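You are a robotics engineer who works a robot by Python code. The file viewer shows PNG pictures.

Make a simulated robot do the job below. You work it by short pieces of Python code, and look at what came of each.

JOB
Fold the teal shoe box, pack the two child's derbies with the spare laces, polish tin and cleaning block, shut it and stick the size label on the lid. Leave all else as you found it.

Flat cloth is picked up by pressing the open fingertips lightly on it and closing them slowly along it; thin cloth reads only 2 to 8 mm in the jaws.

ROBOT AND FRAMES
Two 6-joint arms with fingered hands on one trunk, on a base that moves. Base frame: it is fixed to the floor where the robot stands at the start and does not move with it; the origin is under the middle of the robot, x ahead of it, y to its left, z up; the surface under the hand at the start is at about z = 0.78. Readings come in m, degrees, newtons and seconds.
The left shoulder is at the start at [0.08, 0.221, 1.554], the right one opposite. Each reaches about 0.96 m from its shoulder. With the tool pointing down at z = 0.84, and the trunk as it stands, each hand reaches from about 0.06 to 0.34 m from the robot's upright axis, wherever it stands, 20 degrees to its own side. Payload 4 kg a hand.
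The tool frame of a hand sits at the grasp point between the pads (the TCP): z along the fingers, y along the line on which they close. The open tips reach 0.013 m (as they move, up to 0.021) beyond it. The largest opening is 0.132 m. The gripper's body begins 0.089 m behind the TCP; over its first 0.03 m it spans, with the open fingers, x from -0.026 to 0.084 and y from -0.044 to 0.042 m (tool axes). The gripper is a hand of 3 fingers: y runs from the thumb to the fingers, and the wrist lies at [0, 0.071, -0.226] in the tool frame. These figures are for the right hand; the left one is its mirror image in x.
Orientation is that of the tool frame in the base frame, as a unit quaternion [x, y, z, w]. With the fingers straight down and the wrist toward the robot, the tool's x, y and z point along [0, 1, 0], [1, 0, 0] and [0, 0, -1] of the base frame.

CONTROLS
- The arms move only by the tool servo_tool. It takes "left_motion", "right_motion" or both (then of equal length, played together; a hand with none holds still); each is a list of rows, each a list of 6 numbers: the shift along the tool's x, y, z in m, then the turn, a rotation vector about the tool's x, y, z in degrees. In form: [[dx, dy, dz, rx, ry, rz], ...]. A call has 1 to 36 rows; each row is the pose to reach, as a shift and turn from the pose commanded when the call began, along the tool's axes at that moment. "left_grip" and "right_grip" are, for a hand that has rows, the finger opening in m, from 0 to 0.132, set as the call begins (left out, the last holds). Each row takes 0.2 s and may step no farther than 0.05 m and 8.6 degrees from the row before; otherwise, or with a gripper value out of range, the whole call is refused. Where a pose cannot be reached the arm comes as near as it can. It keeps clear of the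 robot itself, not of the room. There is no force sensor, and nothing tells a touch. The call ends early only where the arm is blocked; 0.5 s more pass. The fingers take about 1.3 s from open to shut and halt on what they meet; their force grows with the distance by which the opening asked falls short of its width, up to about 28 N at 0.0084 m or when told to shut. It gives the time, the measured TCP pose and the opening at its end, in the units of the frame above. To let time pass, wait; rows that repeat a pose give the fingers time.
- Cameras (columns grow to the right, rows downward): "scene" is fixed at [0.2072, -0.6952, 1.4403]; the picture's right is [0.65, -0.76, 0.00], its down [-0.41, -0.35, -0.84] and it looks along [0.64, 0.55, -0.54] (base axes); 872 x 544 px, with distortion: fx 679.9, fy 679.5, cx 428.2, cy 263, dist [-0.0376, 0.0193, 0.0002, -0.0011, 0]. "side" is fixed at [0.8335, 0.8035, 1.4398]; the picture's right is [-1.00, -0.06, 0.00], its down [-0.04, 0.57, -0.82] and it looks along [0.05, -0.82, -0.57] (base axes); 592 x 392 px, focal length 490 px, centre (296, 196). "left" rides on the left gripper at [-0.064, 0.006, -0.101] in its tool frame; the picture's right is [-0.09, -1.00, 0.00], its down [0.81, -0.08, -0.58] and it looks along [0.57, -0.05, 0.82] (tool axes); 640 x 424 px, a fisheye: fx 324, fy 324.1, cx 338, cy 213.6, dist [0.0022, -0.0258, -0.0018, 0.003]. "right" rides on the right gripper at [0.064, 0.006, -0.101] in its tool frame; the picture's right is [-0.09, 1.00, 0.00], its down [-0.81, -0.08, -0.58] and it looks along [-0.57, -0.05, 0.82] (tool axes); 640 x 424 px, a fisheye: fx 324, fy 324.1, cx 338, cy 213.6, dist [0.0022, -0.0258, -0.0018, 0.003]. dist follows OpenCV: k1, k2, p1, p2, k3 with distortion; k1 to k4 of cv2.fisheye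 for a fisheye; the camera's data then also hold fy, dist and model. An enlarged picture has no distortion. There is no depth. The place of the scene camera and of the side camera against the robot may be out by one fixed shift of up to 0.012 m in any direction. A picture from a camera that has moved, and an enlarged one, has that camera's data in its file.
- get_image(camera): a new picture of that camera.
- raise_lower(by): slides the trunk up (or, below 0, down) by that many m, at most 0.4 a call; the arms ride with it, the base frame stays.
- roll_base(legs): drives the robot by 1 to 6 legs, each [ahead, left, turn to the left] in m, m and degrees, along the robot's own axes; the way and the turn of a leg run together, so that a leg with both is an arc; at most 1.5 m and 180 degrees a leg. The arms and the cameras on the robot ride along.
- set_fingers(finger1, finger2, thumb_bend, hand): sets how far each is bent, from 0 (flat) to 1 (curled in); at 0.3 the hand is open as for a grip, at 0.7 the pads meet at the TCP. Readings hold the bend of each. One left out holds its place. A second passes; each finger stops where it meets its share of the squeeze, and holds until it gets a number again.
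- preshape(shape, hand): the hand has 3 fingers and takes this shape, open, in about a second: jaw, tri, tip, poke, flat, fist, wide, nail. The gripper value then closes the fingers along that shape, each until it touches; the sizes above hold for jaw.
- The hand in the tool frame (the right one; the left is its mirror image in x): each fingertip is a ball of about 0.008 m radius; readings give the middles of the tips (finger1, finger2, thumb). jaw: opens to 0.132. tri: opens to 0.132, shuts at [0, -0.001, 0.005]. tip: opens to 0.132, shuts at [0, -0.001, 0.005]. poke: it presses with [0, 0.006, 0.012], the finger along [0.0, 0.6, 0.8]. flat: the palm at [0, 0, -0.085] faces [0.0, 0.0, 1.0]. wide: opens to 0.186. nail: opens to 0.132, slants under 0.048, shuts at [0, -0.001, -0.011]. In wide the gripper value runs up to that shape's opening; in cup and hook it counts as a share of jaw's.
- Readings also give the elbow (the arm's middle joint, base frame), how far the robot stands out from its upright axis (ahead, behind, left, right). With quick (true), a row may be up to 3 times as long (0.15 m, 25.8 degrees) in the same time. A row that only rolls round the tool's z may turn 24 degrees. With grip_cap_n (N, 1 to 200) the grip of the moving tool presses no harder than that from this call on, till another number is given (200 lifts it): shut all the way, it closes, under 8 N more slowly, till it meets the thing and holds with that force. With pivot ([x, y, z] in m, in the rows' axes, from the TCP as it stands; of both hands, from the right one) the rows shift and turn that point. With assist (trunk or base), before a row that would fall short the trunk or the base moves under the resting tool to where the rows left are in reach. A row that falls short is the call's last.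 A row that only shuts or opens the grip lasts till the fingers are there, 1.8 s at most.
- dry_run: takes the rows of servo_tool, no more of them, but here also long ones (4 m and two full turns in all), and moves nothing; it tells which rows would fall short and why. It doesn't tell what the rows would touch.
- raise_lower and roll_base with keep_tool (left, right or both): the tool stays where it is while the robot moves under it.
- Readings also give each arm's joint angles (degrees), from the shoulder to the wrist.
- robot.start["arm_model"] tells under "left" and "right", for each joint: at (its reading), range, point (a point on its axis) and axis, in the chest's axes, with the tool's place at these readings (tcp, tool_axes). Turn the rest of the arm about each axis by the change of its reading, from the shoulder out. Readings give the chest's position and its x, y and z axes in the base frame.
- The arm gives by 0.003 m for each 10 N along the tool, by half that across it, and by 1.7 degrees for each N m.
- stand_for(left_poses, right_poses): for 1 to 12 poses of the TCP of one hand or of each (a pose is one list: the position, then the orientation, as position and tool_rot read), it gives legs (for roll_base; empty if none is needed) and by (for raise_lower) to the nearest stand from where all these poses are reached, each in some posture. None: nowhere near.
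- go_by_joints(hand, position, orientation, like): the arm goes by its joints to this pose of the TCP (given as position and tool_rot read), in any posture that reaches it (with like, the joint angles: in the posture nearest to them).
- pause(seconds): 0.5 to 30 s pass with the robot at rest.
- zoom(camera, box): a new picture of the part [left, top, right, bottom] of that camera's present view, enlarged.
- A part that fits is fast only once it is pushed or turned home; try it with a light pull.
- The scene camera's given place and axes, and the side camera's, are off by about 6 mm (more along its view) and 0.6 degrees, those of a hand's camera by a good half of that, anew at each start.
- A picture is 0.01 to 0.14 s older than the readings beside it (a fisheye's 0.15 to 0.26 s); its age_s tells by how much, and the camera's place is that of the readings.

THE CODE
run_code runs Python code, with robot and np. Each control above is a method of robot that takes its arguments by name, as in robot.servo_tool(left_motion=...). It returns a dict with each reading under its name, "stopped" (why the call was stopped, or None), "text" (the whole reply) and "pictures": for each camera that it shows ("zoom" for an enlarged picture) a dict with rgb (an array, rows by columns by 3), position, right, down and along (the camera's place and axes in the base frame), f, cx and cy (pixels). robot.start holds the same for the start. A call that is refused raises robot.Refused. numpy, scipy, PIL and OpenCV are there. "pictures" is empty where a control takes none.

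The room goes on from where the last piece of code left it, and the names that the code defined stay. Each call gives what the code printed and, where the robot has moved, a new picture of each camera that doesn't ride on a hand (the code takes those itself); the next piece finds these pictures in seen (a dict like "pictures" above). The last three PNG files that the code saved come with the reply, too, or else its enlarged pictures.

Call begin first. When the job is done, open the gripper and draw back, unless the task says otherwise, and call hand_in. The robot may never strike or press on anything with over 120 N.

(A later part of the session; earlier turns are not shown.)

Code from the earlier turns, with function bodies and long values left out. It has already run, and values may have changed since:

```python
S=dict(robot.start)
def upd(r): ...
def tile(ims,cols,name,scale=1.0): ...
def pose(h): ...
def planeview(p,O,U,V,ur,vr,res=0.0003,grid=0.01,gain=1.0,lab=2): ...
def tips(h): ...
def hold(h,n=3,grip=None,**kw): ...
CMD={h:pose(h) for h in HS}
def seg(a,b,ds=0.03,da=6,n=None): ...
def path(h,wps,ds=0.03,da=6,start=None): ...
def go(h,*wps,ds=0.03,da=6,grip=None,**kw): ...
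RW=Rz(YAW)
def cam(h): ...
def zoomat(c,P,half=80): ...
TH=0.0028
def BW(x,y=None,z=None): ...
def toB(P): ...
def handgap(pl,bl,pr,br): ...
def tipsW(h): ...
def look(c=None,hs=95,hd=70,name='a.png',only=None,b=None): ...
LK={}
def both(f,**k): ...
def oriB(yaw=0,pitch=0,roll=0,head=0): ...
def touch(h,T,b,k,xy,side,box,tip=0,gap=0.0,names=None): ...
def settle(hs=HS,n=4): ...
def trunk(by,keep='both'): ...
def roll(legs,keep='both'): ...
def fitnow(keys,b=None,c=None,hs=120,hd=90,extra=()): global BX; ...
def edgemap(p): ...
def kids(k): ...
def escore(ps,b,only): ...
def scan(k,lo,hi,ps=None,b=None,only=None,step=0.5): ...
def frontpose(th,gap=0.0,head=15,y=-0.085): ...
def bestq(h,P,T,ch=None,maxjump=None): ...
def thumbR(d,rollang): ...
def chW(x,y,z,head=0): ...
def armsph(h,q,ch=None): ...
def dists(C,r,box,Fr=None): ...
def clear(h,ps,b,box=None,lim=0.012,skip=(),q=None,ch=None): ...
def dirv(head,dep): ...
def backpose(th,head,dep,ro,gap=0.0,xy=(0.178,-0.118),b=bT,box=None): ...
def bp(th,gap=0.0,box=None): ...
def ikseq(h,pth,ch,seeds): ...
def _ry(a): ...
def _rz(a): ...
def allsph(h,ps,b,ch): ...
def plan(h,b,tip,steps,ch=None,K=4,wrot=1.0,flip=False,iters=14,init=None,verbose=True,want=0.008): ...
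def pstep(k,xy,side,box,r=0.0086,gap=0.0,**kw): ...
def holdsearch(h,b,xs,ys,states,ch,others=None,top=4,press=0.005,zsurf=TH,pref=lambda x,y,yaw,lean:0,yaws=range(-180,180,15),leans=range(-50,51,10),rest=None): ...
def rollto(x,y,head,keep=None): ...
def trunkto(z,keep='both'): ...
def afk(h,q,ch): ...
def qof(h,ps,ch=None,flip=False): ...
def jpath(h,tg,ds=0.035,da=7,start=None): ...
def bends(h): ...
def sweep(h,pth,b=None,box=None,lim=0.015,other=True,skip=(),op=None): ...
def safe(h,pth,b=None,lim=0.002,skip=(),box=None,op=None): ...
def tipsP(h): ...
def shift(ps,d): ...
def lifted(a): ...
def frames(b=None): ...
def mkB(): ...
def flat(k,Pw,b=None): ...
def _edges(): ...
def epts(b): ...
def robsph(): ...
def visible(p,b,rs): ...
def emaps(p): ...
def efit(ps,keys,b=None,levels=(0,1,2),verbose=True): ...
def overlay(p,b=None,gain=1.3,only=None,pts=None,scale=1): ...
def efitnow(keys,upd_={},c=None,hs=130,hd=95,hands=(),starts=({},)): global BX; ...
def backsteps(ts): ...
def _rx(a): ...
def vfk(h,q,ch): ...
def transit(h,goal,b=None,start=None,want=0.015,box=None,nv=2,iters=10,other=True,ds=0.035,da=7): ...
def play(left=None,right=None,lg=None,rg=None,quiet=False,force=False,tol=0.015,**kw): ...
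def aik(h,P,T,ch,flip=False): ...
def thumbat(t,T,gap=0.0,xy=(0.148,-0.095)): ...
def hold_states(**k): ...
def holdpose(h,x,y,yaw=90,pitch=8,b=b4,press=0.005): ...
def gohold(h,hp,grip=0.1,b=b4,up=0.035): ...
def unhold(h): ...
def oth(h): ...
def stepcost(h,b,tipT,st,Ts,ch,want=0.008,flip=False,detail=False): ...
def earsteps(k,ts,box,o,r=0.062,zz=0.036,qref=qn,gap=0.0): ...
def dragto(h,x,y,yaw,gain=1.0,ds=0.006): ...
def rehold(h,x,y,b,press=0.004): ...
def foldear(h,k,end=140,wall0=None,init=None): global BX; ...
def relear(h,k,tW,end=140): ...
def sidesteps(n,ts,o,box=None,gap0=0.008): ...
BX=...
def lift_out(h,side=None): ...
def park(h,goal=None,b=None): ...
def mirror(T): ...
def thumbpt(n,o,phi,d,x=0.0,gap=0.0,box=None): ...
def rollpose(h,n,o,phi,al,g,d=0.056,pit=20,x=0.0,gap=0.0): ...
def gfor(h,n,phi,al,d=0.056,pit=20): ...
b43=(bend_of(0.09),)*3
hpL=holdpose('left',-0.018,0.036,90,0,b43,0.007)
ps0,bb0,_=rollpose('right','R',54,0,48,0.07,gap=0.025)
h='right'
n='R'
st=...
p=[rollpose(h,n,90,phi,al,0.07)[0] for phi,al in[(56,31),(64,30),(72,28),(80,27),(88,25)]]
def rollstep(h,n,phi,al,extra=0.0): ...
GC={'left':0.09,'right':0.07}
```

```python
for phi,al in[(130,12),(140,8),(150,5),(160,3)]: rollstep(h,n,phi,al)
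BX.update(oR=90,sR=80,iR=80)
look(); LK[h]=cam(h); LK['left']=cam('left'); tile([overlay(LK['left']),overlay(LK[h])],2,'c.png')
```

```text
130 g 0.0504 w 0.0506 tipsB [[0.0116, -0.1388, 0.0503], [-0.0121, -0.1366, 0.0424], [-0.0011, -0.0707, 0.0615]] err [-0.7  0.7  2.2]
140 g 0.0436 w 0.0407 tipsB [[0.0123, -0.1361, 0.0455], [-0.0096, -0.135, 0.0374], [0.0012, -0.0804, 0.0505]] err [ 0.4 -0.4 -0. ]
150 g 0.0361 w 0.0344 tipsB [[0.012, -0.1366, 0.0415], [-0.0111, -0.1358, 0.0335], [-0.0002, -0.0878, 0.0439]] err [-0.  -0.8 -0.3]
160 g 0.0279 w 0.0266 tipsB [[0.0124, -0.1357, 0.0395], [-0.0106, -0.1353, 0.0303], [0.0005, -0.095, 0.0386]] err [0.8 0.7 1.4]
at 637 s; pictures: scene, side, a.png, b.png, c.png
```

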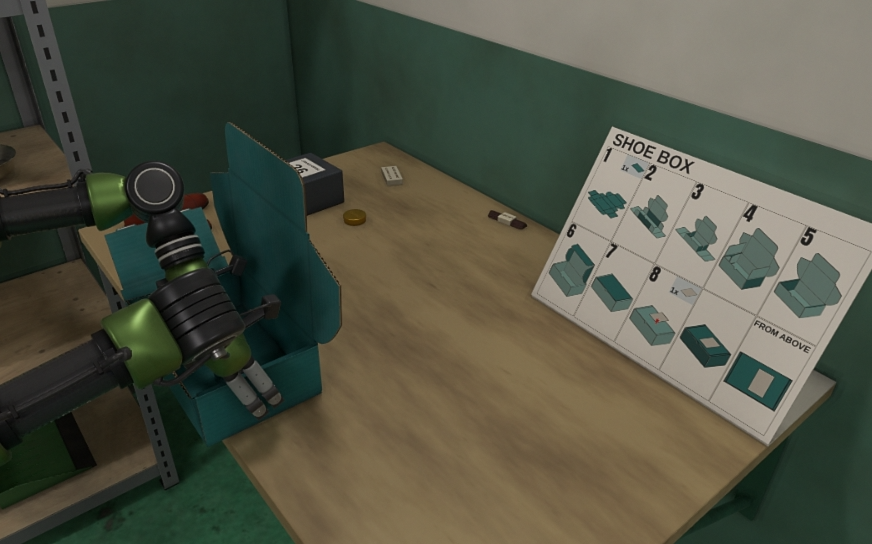

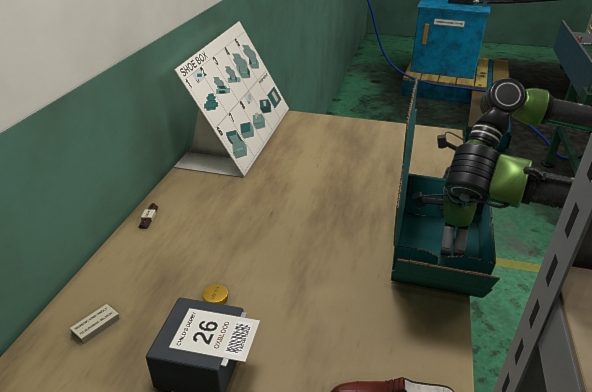

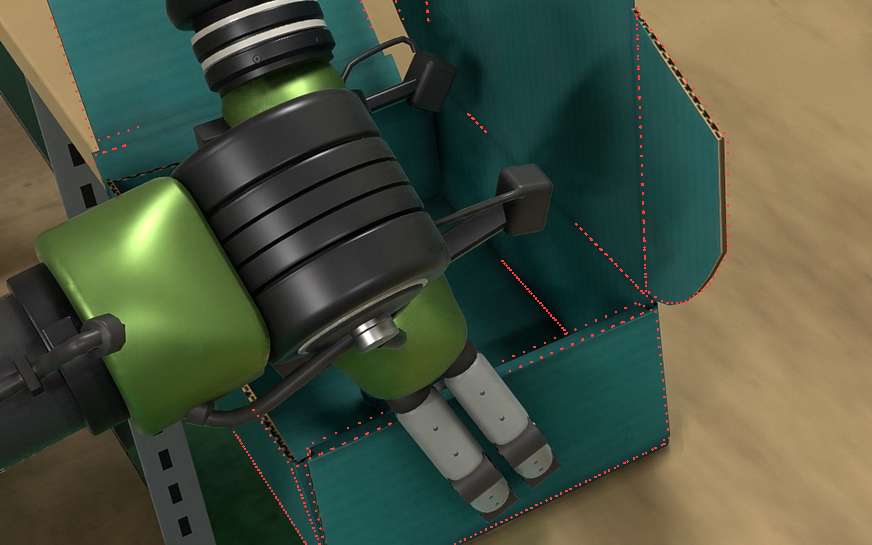

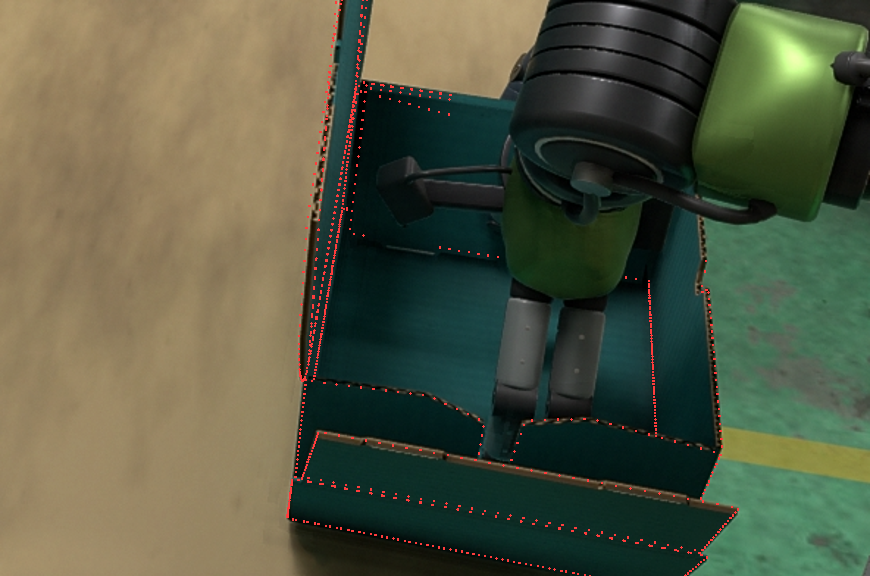

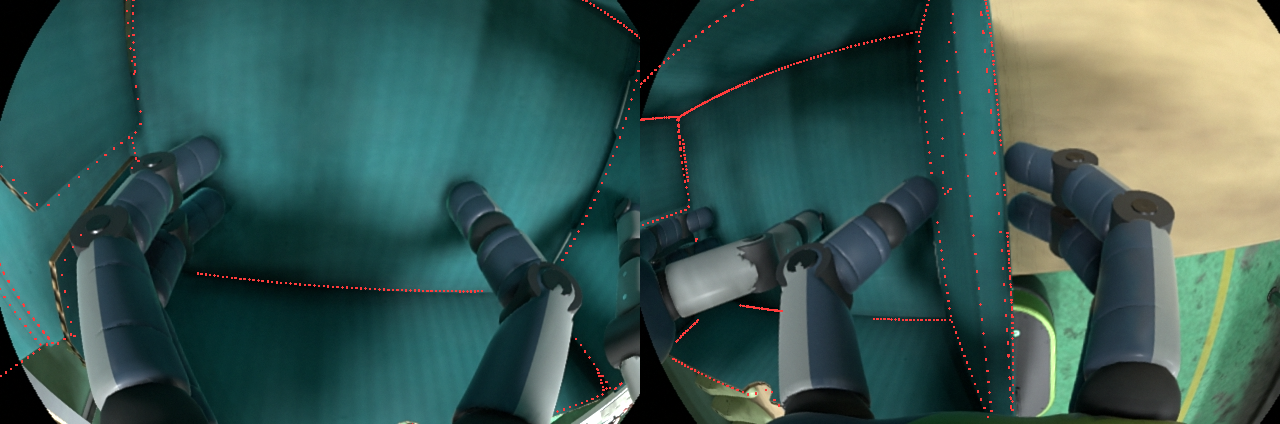

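```python
for phi,al in[(168,2),(174,1),(180,0)]: rollstep(h,n,phi,al)
hold(h,3,0.004); GC[h]=0.004; print(S[h+'_width'],toB(tipsP(h)))
BX.update(oR=90,sR=90,iR=90)
LK[h]=cam(h); LK['left']=cam('left'); tile([overlay(LK['left']),overlay(LK[h])],2,'c.png')
z=zoomat('side',BW(0.02,-0.12,0.04),35); overlay(z,gain=2.2,only=['base']).save('a.png')
z2=zoomat('scene',BW(0.0,-0.12,0.05),60); overlay(z2,gain=1.6).save('b.png')
```

```text
168 g 0.0208 w 0.0244 tipsB [[0.0111, -0.1342, 0.0358], [-0.012, -0.1346, 0.0276], [-0.0007, -0.0971, 0.0341]] err [-0.7  2.5 -0. ]
174 g 0.0151 w 0.0218 tipsB [[0.0115, -0.133, 0.0344], [-0.0111, -0.1332, 0.026], [-0.0002, -0.1039, 0.033]] err [ 0.7  2.8 -0.4]
180 g 0.0093 w 0.0213 tipsB [[0.0115, -0.1356, 0.0364], [-0.0117, -0.1358, 0.0273], [-0.0014, -0.1092, 0.0341]] err [0.3 2.3 2. ]
0.0166 [[ 0.0099 -0.134   0.0355]
 [-0.0128 -0.1353  0.0271]
 [-0.0025 -0.1143  0.0321]]
at 643 s; pictures: scene, side, c.png, a.png, b.png
```

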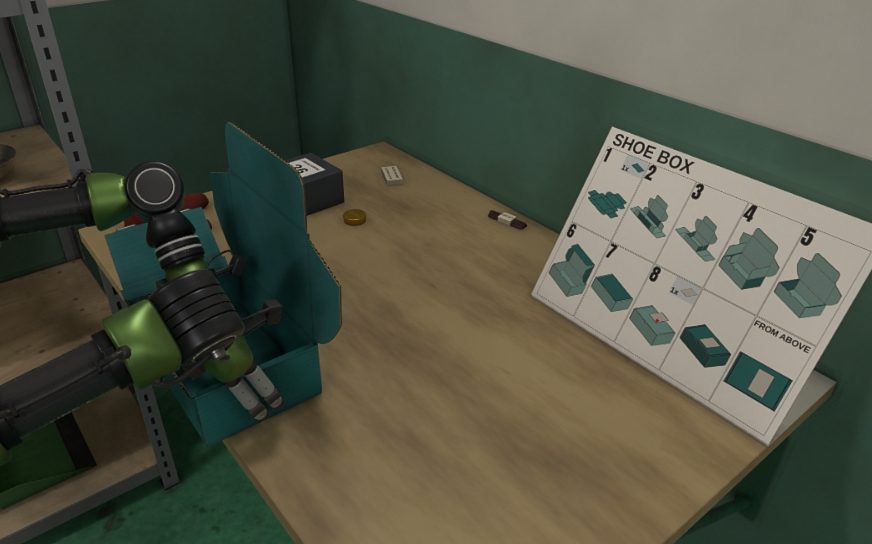

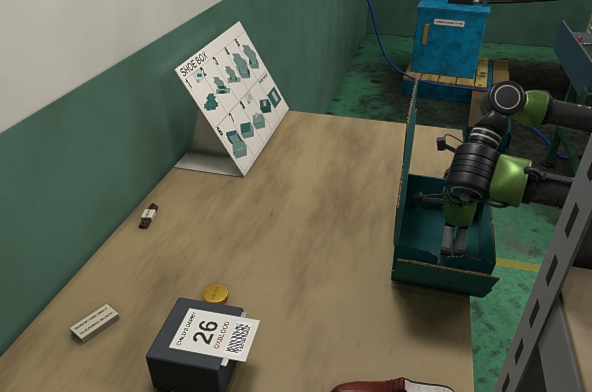

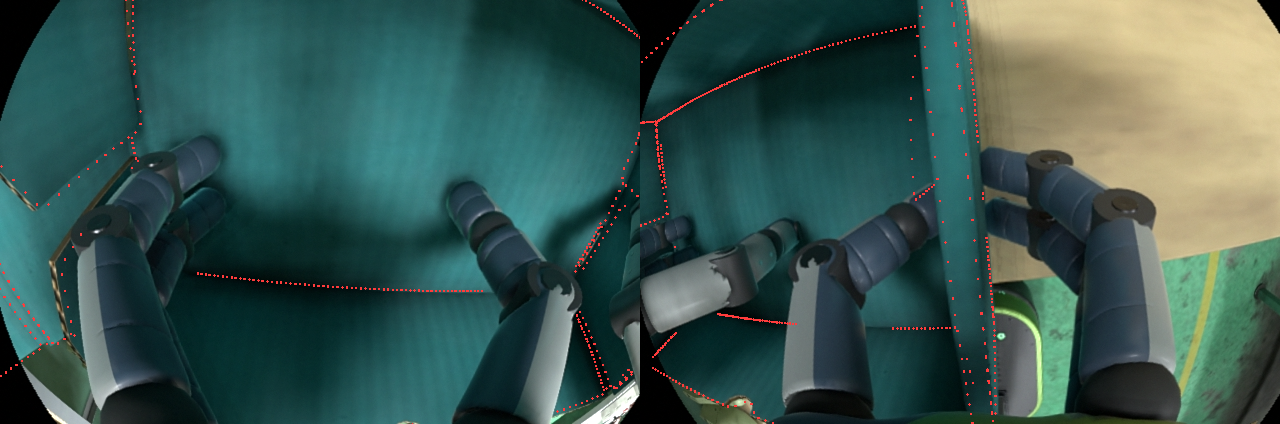

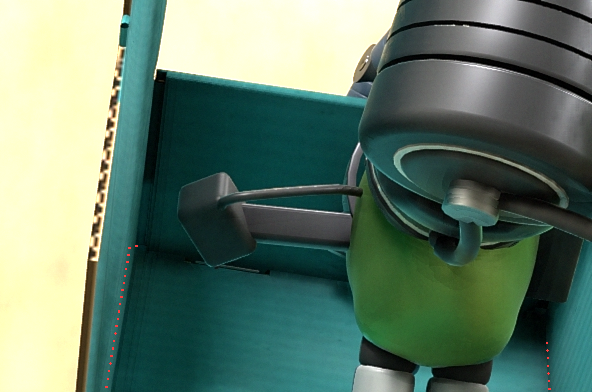

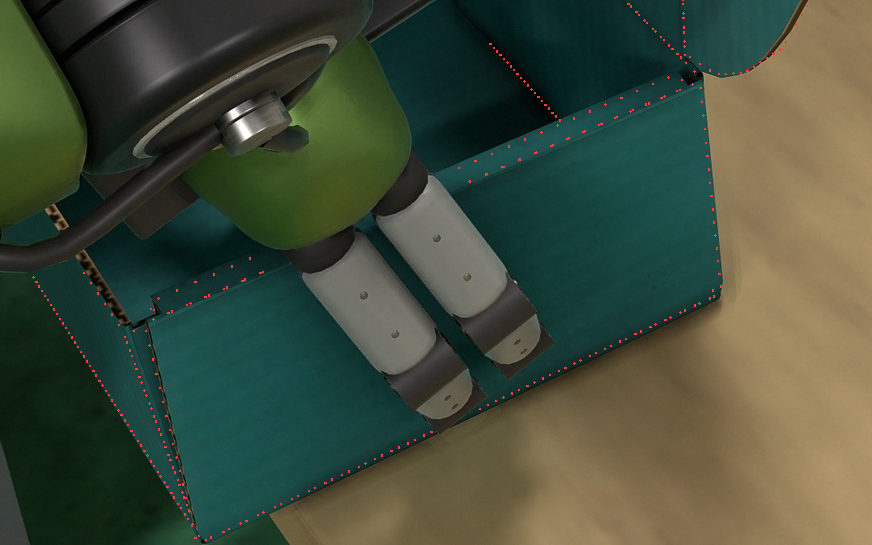

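```python
upd(robot.pause(seconds=1.0)); print(S[h+'_width'],tips(h),S[h+'_bend'],toB(tipsP(h)))
def slotpts(s): return [BW(sx*x,s*y,TH) for sx in(1,-1) for x in(0.027,0.061) for y in (0.1195,0.1235)]
z=zoomat('side',BW(0.045,-0.12,0.01),33)
O=BW(0,0,TH); U=BW(1,0,TH)-O; V=BW(0,1,TH)-O
planeview(z,O,-U,V,(-0.09,0.0),(-0.145,-0.09),res=0.0001,grid=0.005,gain=3.0).save('a.png')
L=cam('left'); planeview(L,O,-U,V,(-0.09,0.09),(-0.145,-0.07),res=0.0002,grid=0.01,gain=1.8).save('b.png')
```

```text
0.0145 [[ 0.0113  0.011   0.003 ]
 [-0.0132  0.0095  0.0035]
 [ 0.0009 -0.0112  0.001 ]] [0.7, 0.7, 0.67] [[ 0.0094 -0.136   0.0349]
 [-0.0134 -0.1345  0.0259]
 [-0.0011 -0.1138  0.0332]]
at 644 s; pictures: scene, side, a.png, b.png
```

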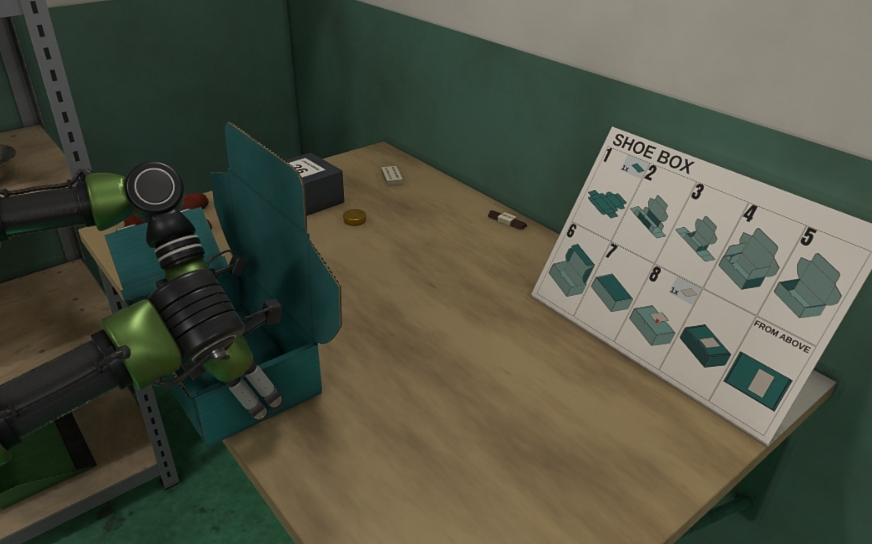

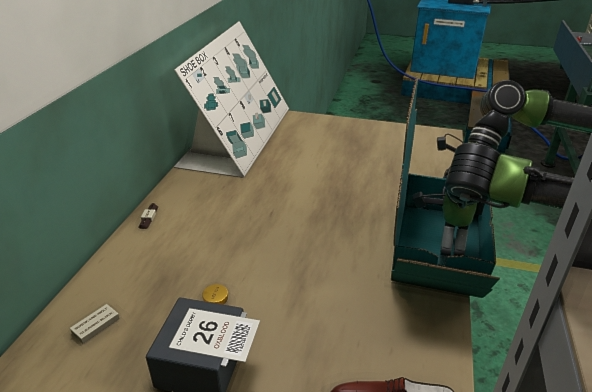

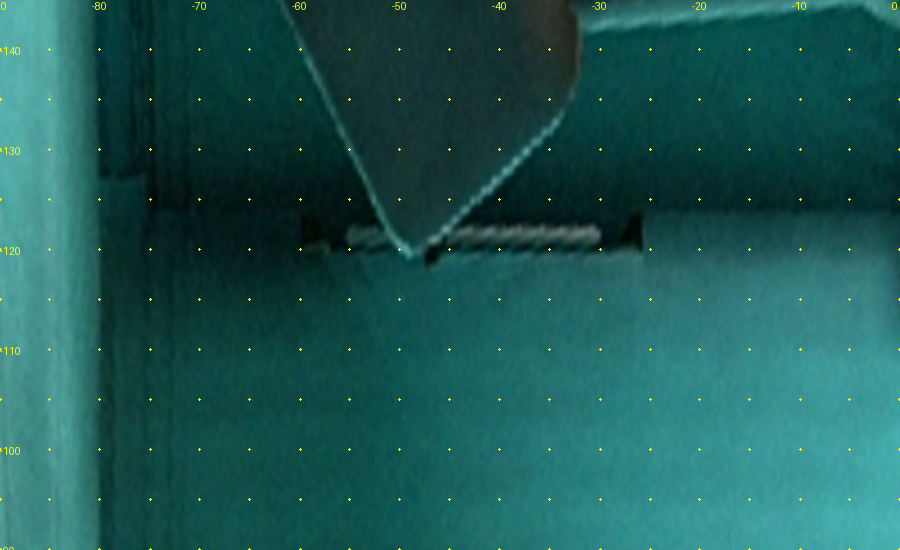

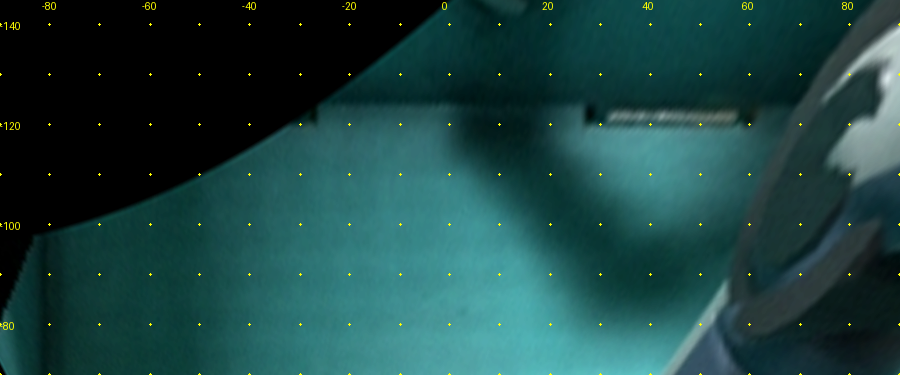

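```python
hold(h,4,0.022); print(S[h+'_width'],toB(tipsP(h)))
hold(h,4,0.05); GC[h]=0.05; print(S[h+'_width'],toB(tipsP(h)))
def slotview(n,h=None):
    s=1 if n=='L' else -1
    O=BW(0,0,TH); U=BW(1,0,TH)-O; V=BW(0,1,TH)-O; ims=[]
    oh='left' if n=='R' else 'right'
    ims.append(planeview(cam(oh),O,-U*-s,V*-s,(-0.09,0.09),(-0.145,-0.08),res=0.0002,grid=0.01,gain=1.8))
    c='side' if n=='R' else 'scene'
    ims.append(planeview(zoomat(c,BW(0.0,s*0.12,0.01),46),O,-U*-s,V*-s,(-0.09,0.09),(-0.145,-0.08),res=0.0002,grid=0.01,gain=2.8))
    tile(ims,1,'a.png')
O=BW(0,0,TH); U=BW(1,0,TH)-O; V=BW(0,1,TH)-O
tile([planeview(cam('left'),O,-U,V,(-0.09,0.09),(-0.145,-0.07),res=0.0002,grid=0.01,gain=1.8),planeview(zoomat('side',BW(0.02,-0.12,0.01),33),O,-U,V,(-0.09,0.09),(-0.145,-0.07),res=0.0002,grid=0.01,gain=3)],1,'a.png')
overlay(cam(h)).save('b.png')
```

```text
0.0212 [[ 0.011  -0.1425  0.0331]
 [-0.0122 -0.1424  0.0246]
 [-0.001  -0.1056  0.03  ]]
0.05 [[ 0.01   -0.1575  0.0323]
 [-0.0116 -0.1575  0.0242]
 [-0.001  -0.09    0.0292]]
at 647 s; pictures: scene, side, a.png, b.png
```

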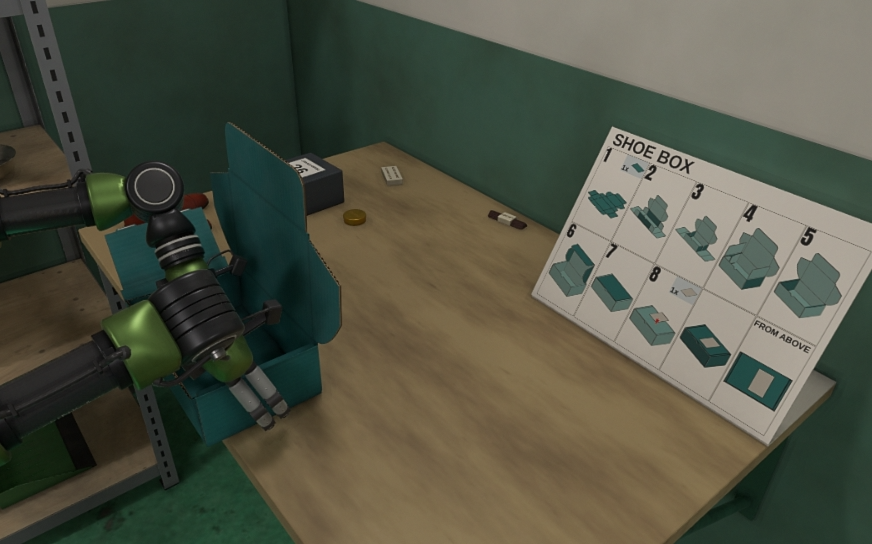

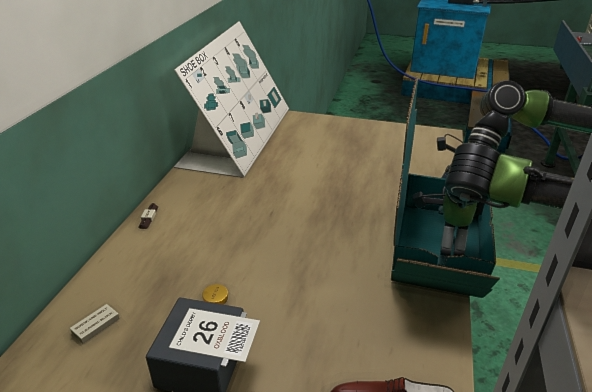

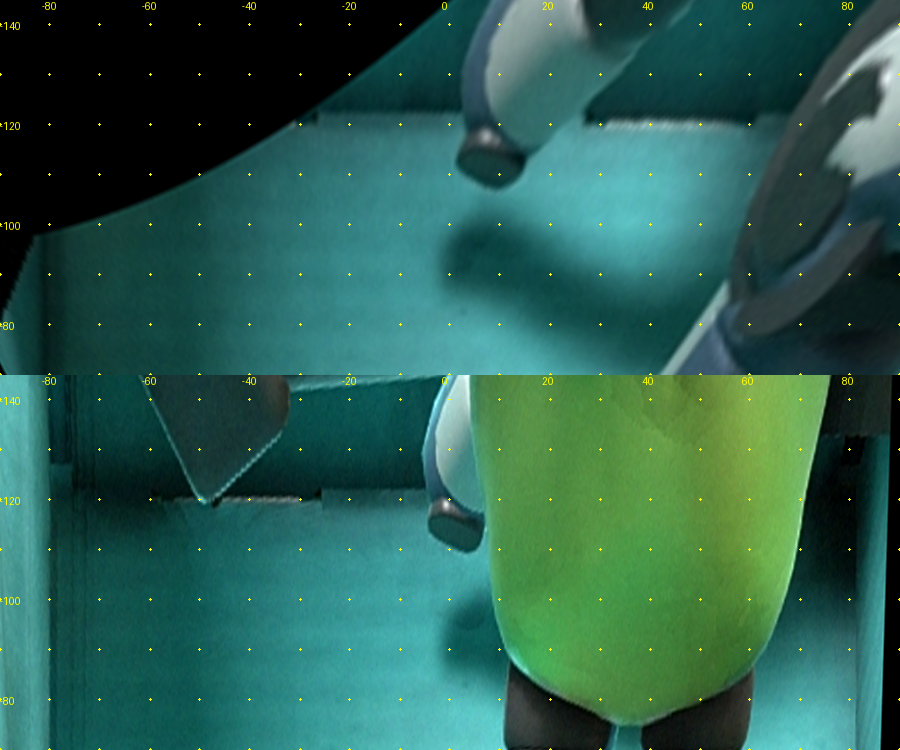

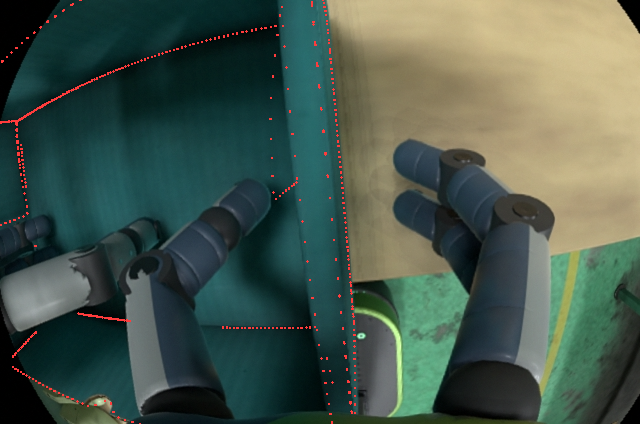

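```python
BX.update(oR=90,sR=90,iR=88.5,eFR=90,eBR=90,B=89.3,F=87)
h='left';n='L'
hpR=holdpose('right',-0.018,-0.036,90,0,b43,0.007)
print('holder',qof('right',hpR),clear('right',hpR,b43,None,0.02,('base','table')))
for o,phi,al,g,gp in [(54.6,0,48,.07,0.025),(54.6,0,48,.07,0),(70,0,45,.07,0),(90,0,38,.07,0),(90,60,30,.07,0),(90,90,25,None,0),(90,120,15,None,0),(90,150,5,None,0),(90,180,0,None,0)]:
    g=g or gfor(h,n,phi,al)
    ps,bb,b=rollpose(h,n,o,phi,al,g,gap=gp); q,m=qof(h,ps)
    print(o,phi,al,'g %.3f'%g,toB(ps[0]).round(3),q.round().astype(int),'mg %.0f'%m,clear(h,ps,bb,b,0.03,q=q,skip=('base','oL','sL','eFL','eBL')),handgap(ps,bb,hpR,b43))
# right hand straight up off the wall
T=CMD['right'][1]; p=path('right',[(CMD['right'][0]-T[:,2]*0.09,T)],ds=0.02); safe('right',p); play(right=p)
lift_out('left')
efitnow(['x','y','yaw','F','B','lid'])
```

```text
holder (array([ -9.622 ,  26.556 ,  -0.    ,  61.7039,  39.5609, -81.6382,  97.574 ]), np.float64(33.36184287836355)) {'lid': (13, 'cam'), 'eFR': (19, 'f2.2'), 'iR': (14, 'f2.2')}
54.6 0 48 g 0.070 [-0.001  0.274  0.07 ] [  26   32    0   40   86 -101   58] mg 14 {'table': (24, 'f2.3tip'), 'shoeA': (4, 'f1.1'), 'shelf': (26, 'wrist'), 'iL': (22, 'th.2')} (203, 'th.3tip', 'th.1')
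54.6 0 48 g 0.070 [-0.001  0.253  0.085] [  24   28    0   49   88 -100   64] mg 15 {'shoeA': (28, 'f1.1'), 'iL': (-3, 'th.2')} (187, 'th.3tip', 'th.1')
70 0 45 g 0.070 [-0.001  0.221  0.107] [ 20  23   0  63  86 -96  71] mg 19 {'iL': (0, 'th.3tip')} (162, 'th.3tip', 'th.1')
90 0 38 g 0.070 [-0.001  0.175  0.124] [ 14  19   0  76  80 -91  79] mg 24 {'iL': (0, 'th.3tip')} (124, 'th.3tip', 'body')
90 60 30 g 0.070 [-0.001  0.121  0.109] [  5  16   0  81  71 -84  82] mg 31 {'iL': (0, 'th.3tip')} (66, 'th.3tip', 'body')
90 90 25 g 0.063 [-0.001  0.105  0.086] [  2  16   0  80  66 -80  81] mg 35 {'iL': (0, 'th.3tip')} (43, 'th.3tip', 'th.1')
90 120 15 g 0.056 [-0.001  0.105  0.063] [ -2  16   0  80  56 -78  82] mg 37 {'iL': (0, 'th.3tip')} (30, 'th.3', 'th.1')
90 150 5 g 0.036 [-0.001  0.112  0.045] [ -5  16   0  80  45 -77  84] mg 38 {'table': (25, 'f2.3tip'), 'iL': (0, 'th.3tip')} (29, 'th.2', 'th.1')
90 180 0 g 0.009 [-0.001  0.125  0.033] [ -6  16   0  79  40 -76  84] mg 39 {'table': (16, 'f2.3tip'), 'F': (27, 'clip'), 'iL': (0, 'th.3tip')} (38, 'th.1', 'th.1')
sweep right n 5 mg 25 {}
right at [-0.0333 -0.1237  0.1175] err mm [-1.1  1.   0.3] deg 0.2 w 0.05
sweep left n 3 mg 25 {'eFL': (11, 'f1.3', 0)}
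efit {'x': -0.109, 'y': -0.0128, 'yaw': -0.8, 'F': 87.2, 'B': 89.8, 'lid': -2.6} score 427
at 651 s; pictures: scene, side, a.png, b.png
```

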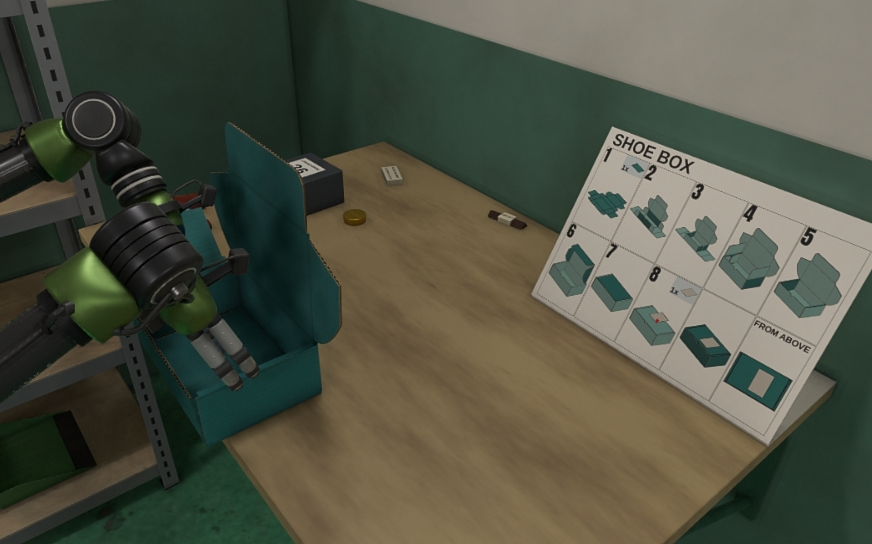

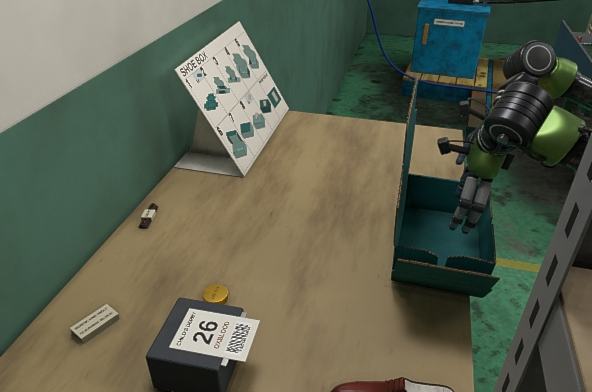

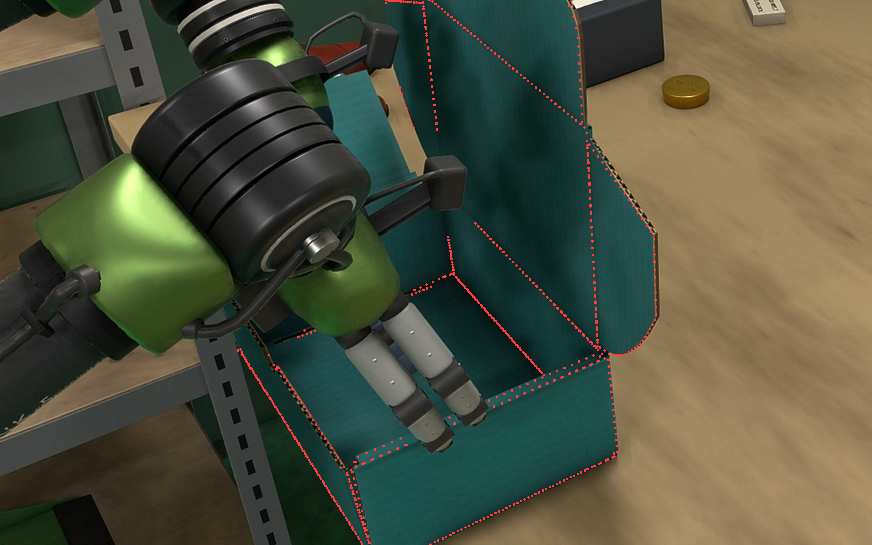

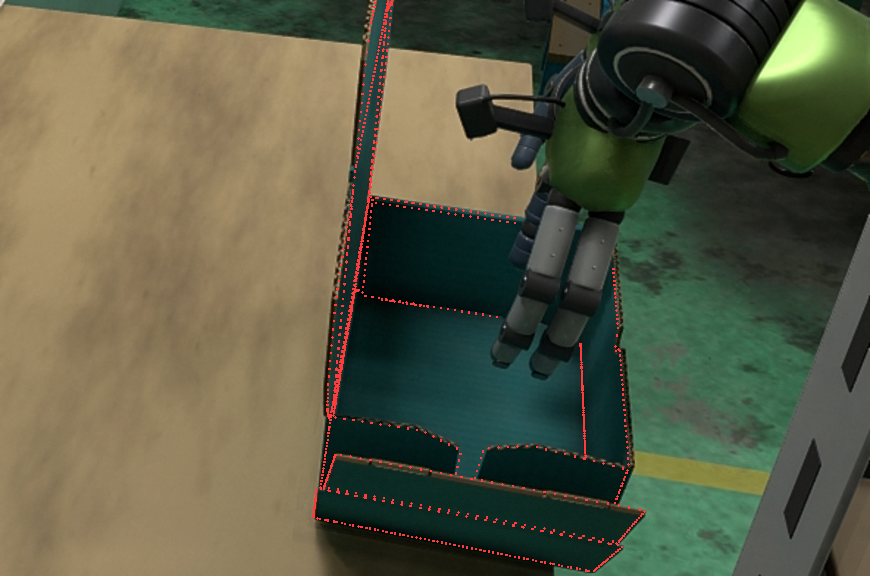

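```python
h='left';n='L'
hold(h,3,0.07,grip_cap_n=200); GC[h]=0.07
ps0,bb0,_=rollpose(h,n,54.6,0,46,0.07,gap=0.013)
pa=shift(ps0,[0,0.022,0.045]); pb=(BW(-0.03,0.24,0.22),oriB(90,22,-25))
print(clear(h,ps0,bb0,None,0.03),clear(h,pa,bb0,None,0.03))
p=transit(h,pb,bb0,iters=14); p+=path(h,[pa,ps0],start=pb,ds=0.02); w=sweep(h,p,bb0)
```

```text
{'shoeA': (16, 'f1.1'), 'iL': (9, 'th.2')} {'shelf': (16, 'wrist'), 'iL': (19, 'th.3tip')}
sweep left n 18 mg 12 {'iL': (9, 'th.3', 16)}
at 653 s; pictures: scene, side
```

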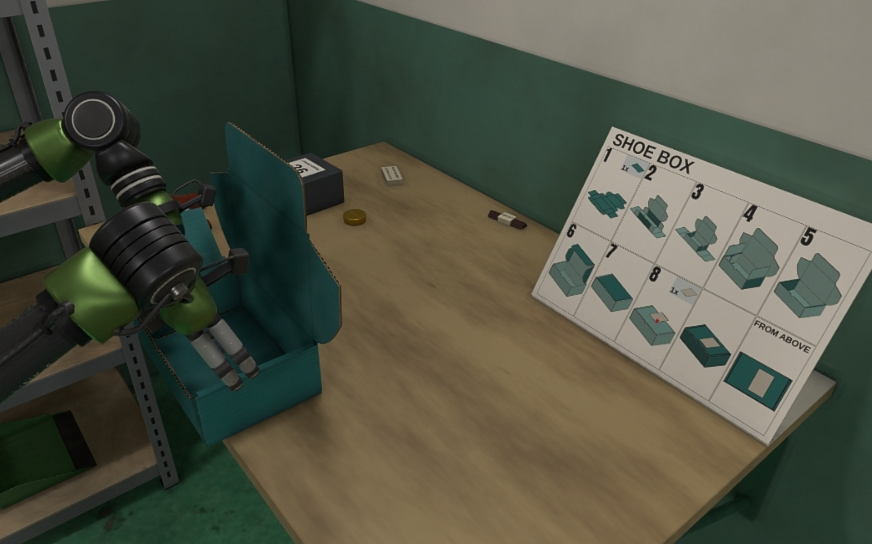

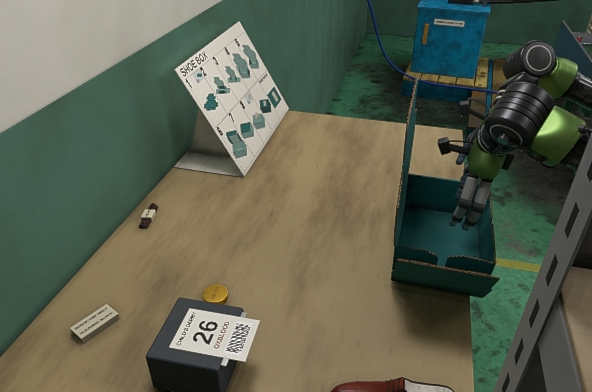

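```python
ps0,bb0,_=rollpose(h,n,54.6,0,41,0.07,d=0.052,gap=0.015)
pa=(shift(ps0,[0,0.016,0.04])[0],oriB(90,20,-36)); pb=(BW(-0.03,0.23,0.22),oriB(90,22,-22))
print(clear(h,ps0,bb0,None,0.04),clear(h,pa,bb0,None,0.04))
p=transit(h,pb,bb0,iters=14); p+=path(h,[pa,ps0],start=pb,ds=0.02); safe(h,p,bb0,lim=0.006); play(left=p); settle(h,2)
hpR=holdpose('right',-0.022,-0.036,90,0,b43,0.007)
gohold('right',hpR,0.09,b43); GC['right']=0.09; print(tipsW('right'))
look()
```

```text
{'table': (34, 'f2.3tip'), 'shoeA': (15, 'f1.1'), 'iL': (8, 'th.2')} {'shoeA': (32, 'f2.2'), 'shelf': (40, 'wrist'), 'iL': (8, 'th.3tip')}
sweep left n 18 mg 14 {'iL': (7, 'th.2', 16), 'shoeA': (15, 'f1.1', 17)}
left at [-0.0036  0.2663  0.0762] err mm [-2.2 -0.3 -0.9] deg 0.0 w 0.0687
settle {'left': [-0.7, 0.1, -0.1]}
sweep right n 8 mg 18 {'iR': (15, 'f2.2', 7)}
right at [-0.0216 -0.0333  0.0436] err mm [ 0.4  2.7 -0.2] deg 0.3 w 0.0899
settle {'right': [-1.0, 0.7, -0.2]}
right at [-0.0211 -0.0349  0.0158] err mm [0.9 1.  7. ] deg 0.4 w 0.0893
[[-0.1192 -0.1013  0.0116]
 [-0.1442 -0.1009  0.011 ]
 [-0.1301  0.0074  0.011 ]]
at 666 s; pictures: scene, side, a.png, b.png
```

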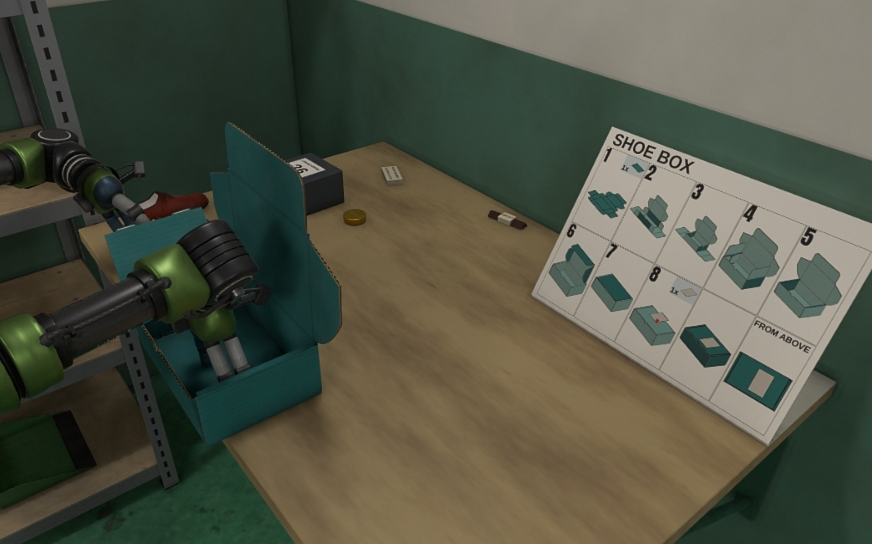

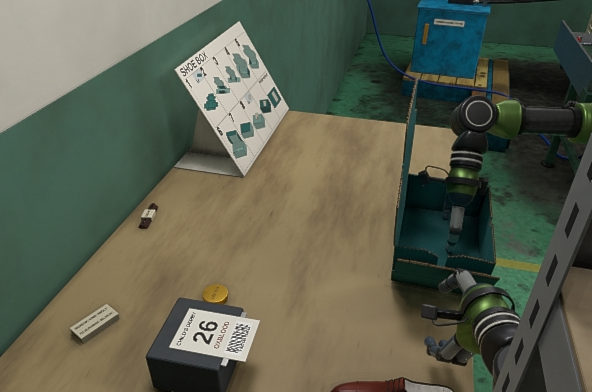

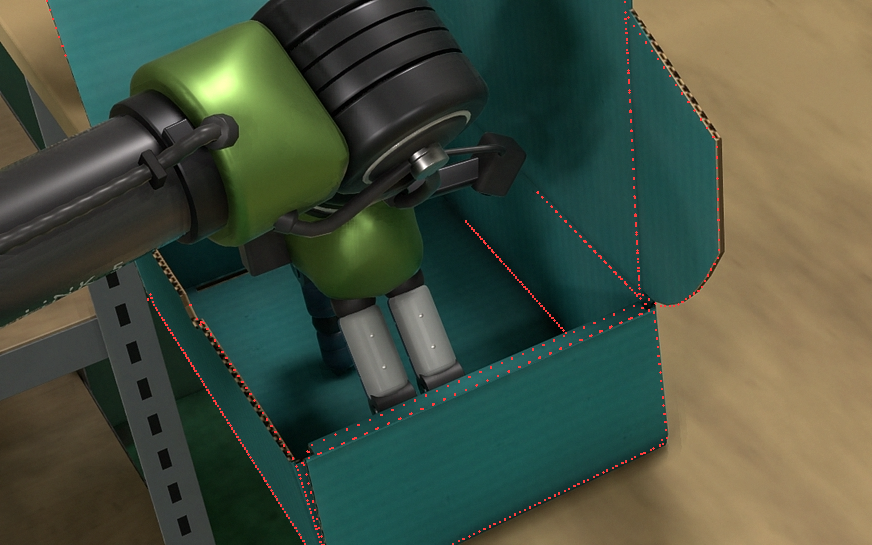

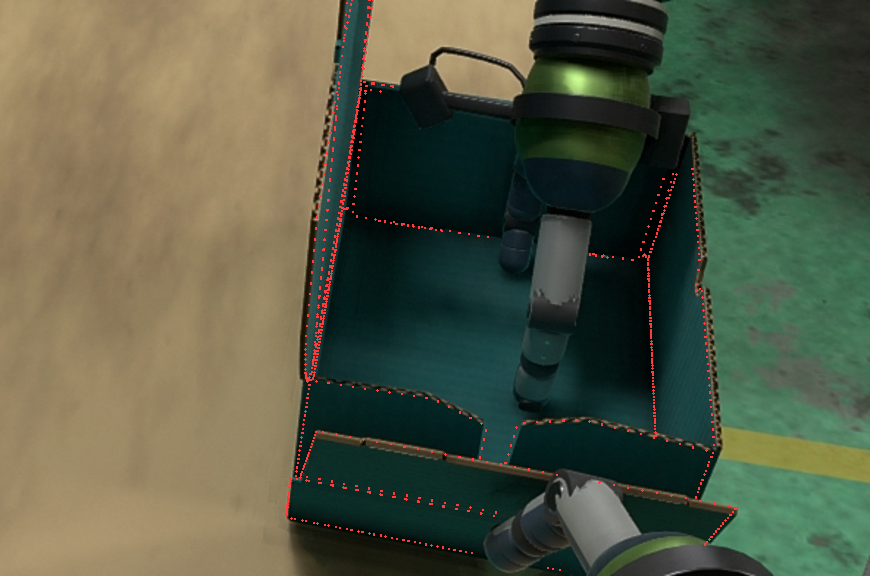

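```python
st=[(54.6,0,41,0.006,.052),(56,0,41,0,.052),(60,0,41,0,.052),(64,0,41,0,.052),(68,0,41,0,.053),(73,0,41,0,.054),(78,0,40,0,.055),(82,0,40,0,.056),(86,0,39,0,.056),(90,0,38,0,.056)]+[(90,ph,al,0,.056) for ph,al in[(8,37),(16,36),(24,35),(32,34),(40,33),(48,32),(56,31)]]
p=[rollpose(h,n,o,phi,al,0.07,d=d,gap=gp)[0] for o,phi,al,gp,d in st]
play(left=p); print(tips(h),tipsW('right'))
BX.update(oL=90,sL=28,iL=28)
look()
```

```text
left at [-0.0018  0.1243  0.1121] err mm [-0.4  0.8  0.8] deg 0.3 w 0.0709
[[-0.0123  0.0426  0.0051]
 [ 0.0118  0.0427  0.0052]
 [ 0.0005 -0.0449  0.0042]] [[-0.1185 -0.101   0.0112]
 [-0.1427 -0.1009  0.0114]
 [-0.1288  0.0029  0.013 ]]
at 670 s; pictures: scene, side, a.png, b.png
```

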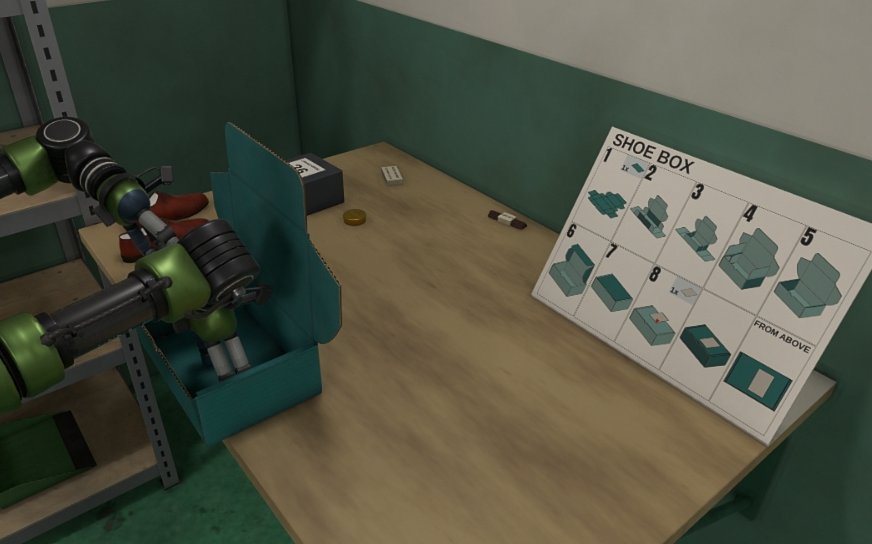

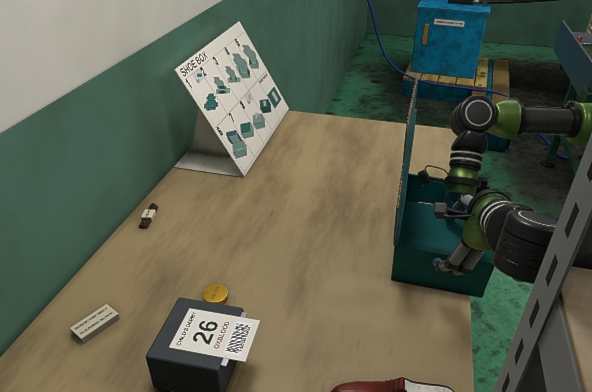

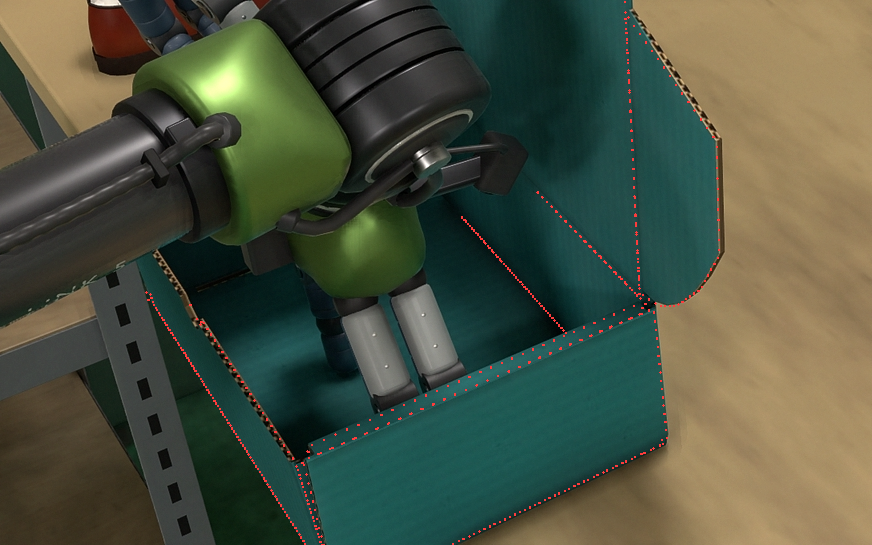

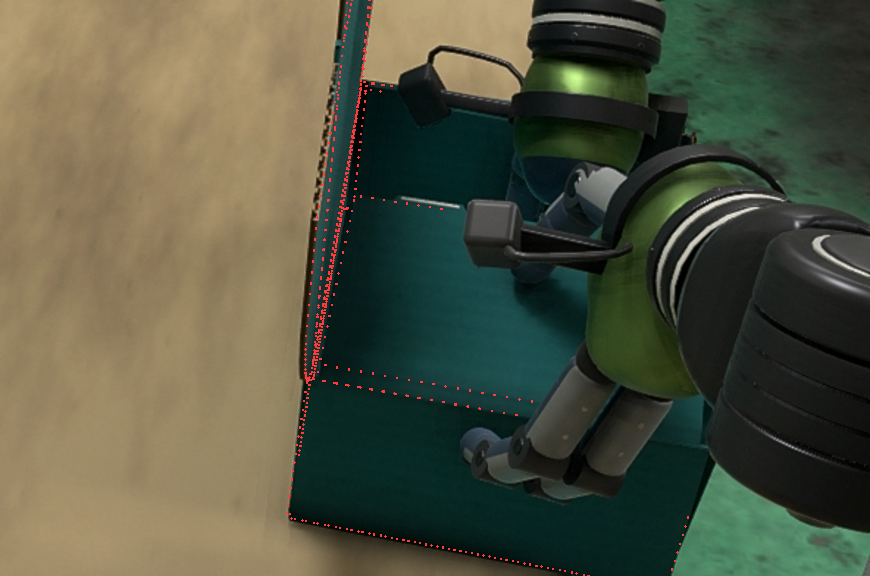

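```python
p=[rollpose(h,n,90,phi,al,0.07)[0] for phi,al in[(64,30),(72,28),(80,27),(88,25)]]
play(left=p,quiet=True)
for phi,al in[(96,23),(108,19),(120,15),(130,12),(140,8),(150,5),(160,3)]: rollstep(h,n,phi,al)
BX.update(oL=90,sL=80,iL=80)
look(); tile([overlay(cam('left')),overlay(cam('right'))],2,'c.png')
```

```text
96 g 0.0626 w 0.0506 tipsB [[0.011, 0.1373, 0.0686], [-0.0117, 0.1369, 0.0578], [-0.0002, 0.0759, 0.0904]] err [-0.3  2.2  0.2]
108 g 0.0602 w 0.0598 tipsB [[0.0121, 0.1392, 0.0608], [-0.0107, 0.1375, 0.0516], [0.0005, 0.0651, 0.0823]] err [ 0.3 -0.5  1. ]
120 g 0.0556 w 0.0560 tipsB [[0.0109, 0.1391, 0.051], [-0.0123, 0.1364, 0.0443], [-0.0012, 0.0684, 0.0687]] err [-1.2 -0.1 -0.9]
130 g 0.0504 w 0.0483 tipsB [[0.0121, 0.1387, 0.0486], [-0.0116, 0.1376, 0.04], [-0.0008, 0.0746, 0.0591]] err [-0.2  0.7 -0.2]
140 g 0.0436 w 0.0420 tipsB [[0.0112, 0.1367, 0.0461], [-0.0113, 0.137, 0.0377], [-0.0008, 0.0813, 0.0514]] err [-0.4  0.5  0.2]
150 g 0.0361 w 0.0343 tipsB [[0.012, 0.1379, 0.0417], [-0.0109, 0.1369, 0.0345], [-0.0002, 0.09, 0.0449]] err [0.5 1.6 0.5]
160 g 0.0279 w 0.0270 tipsB [[0.0121, 0.1362, 0.0389], [-0.0105, 0.1365, 0.0303], [-0.0001, 0.0952, 0.0383]] err [0.4 0.8 0.9]
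at 688 s; pictures: scene, side, a.png, b.png, c.png
```

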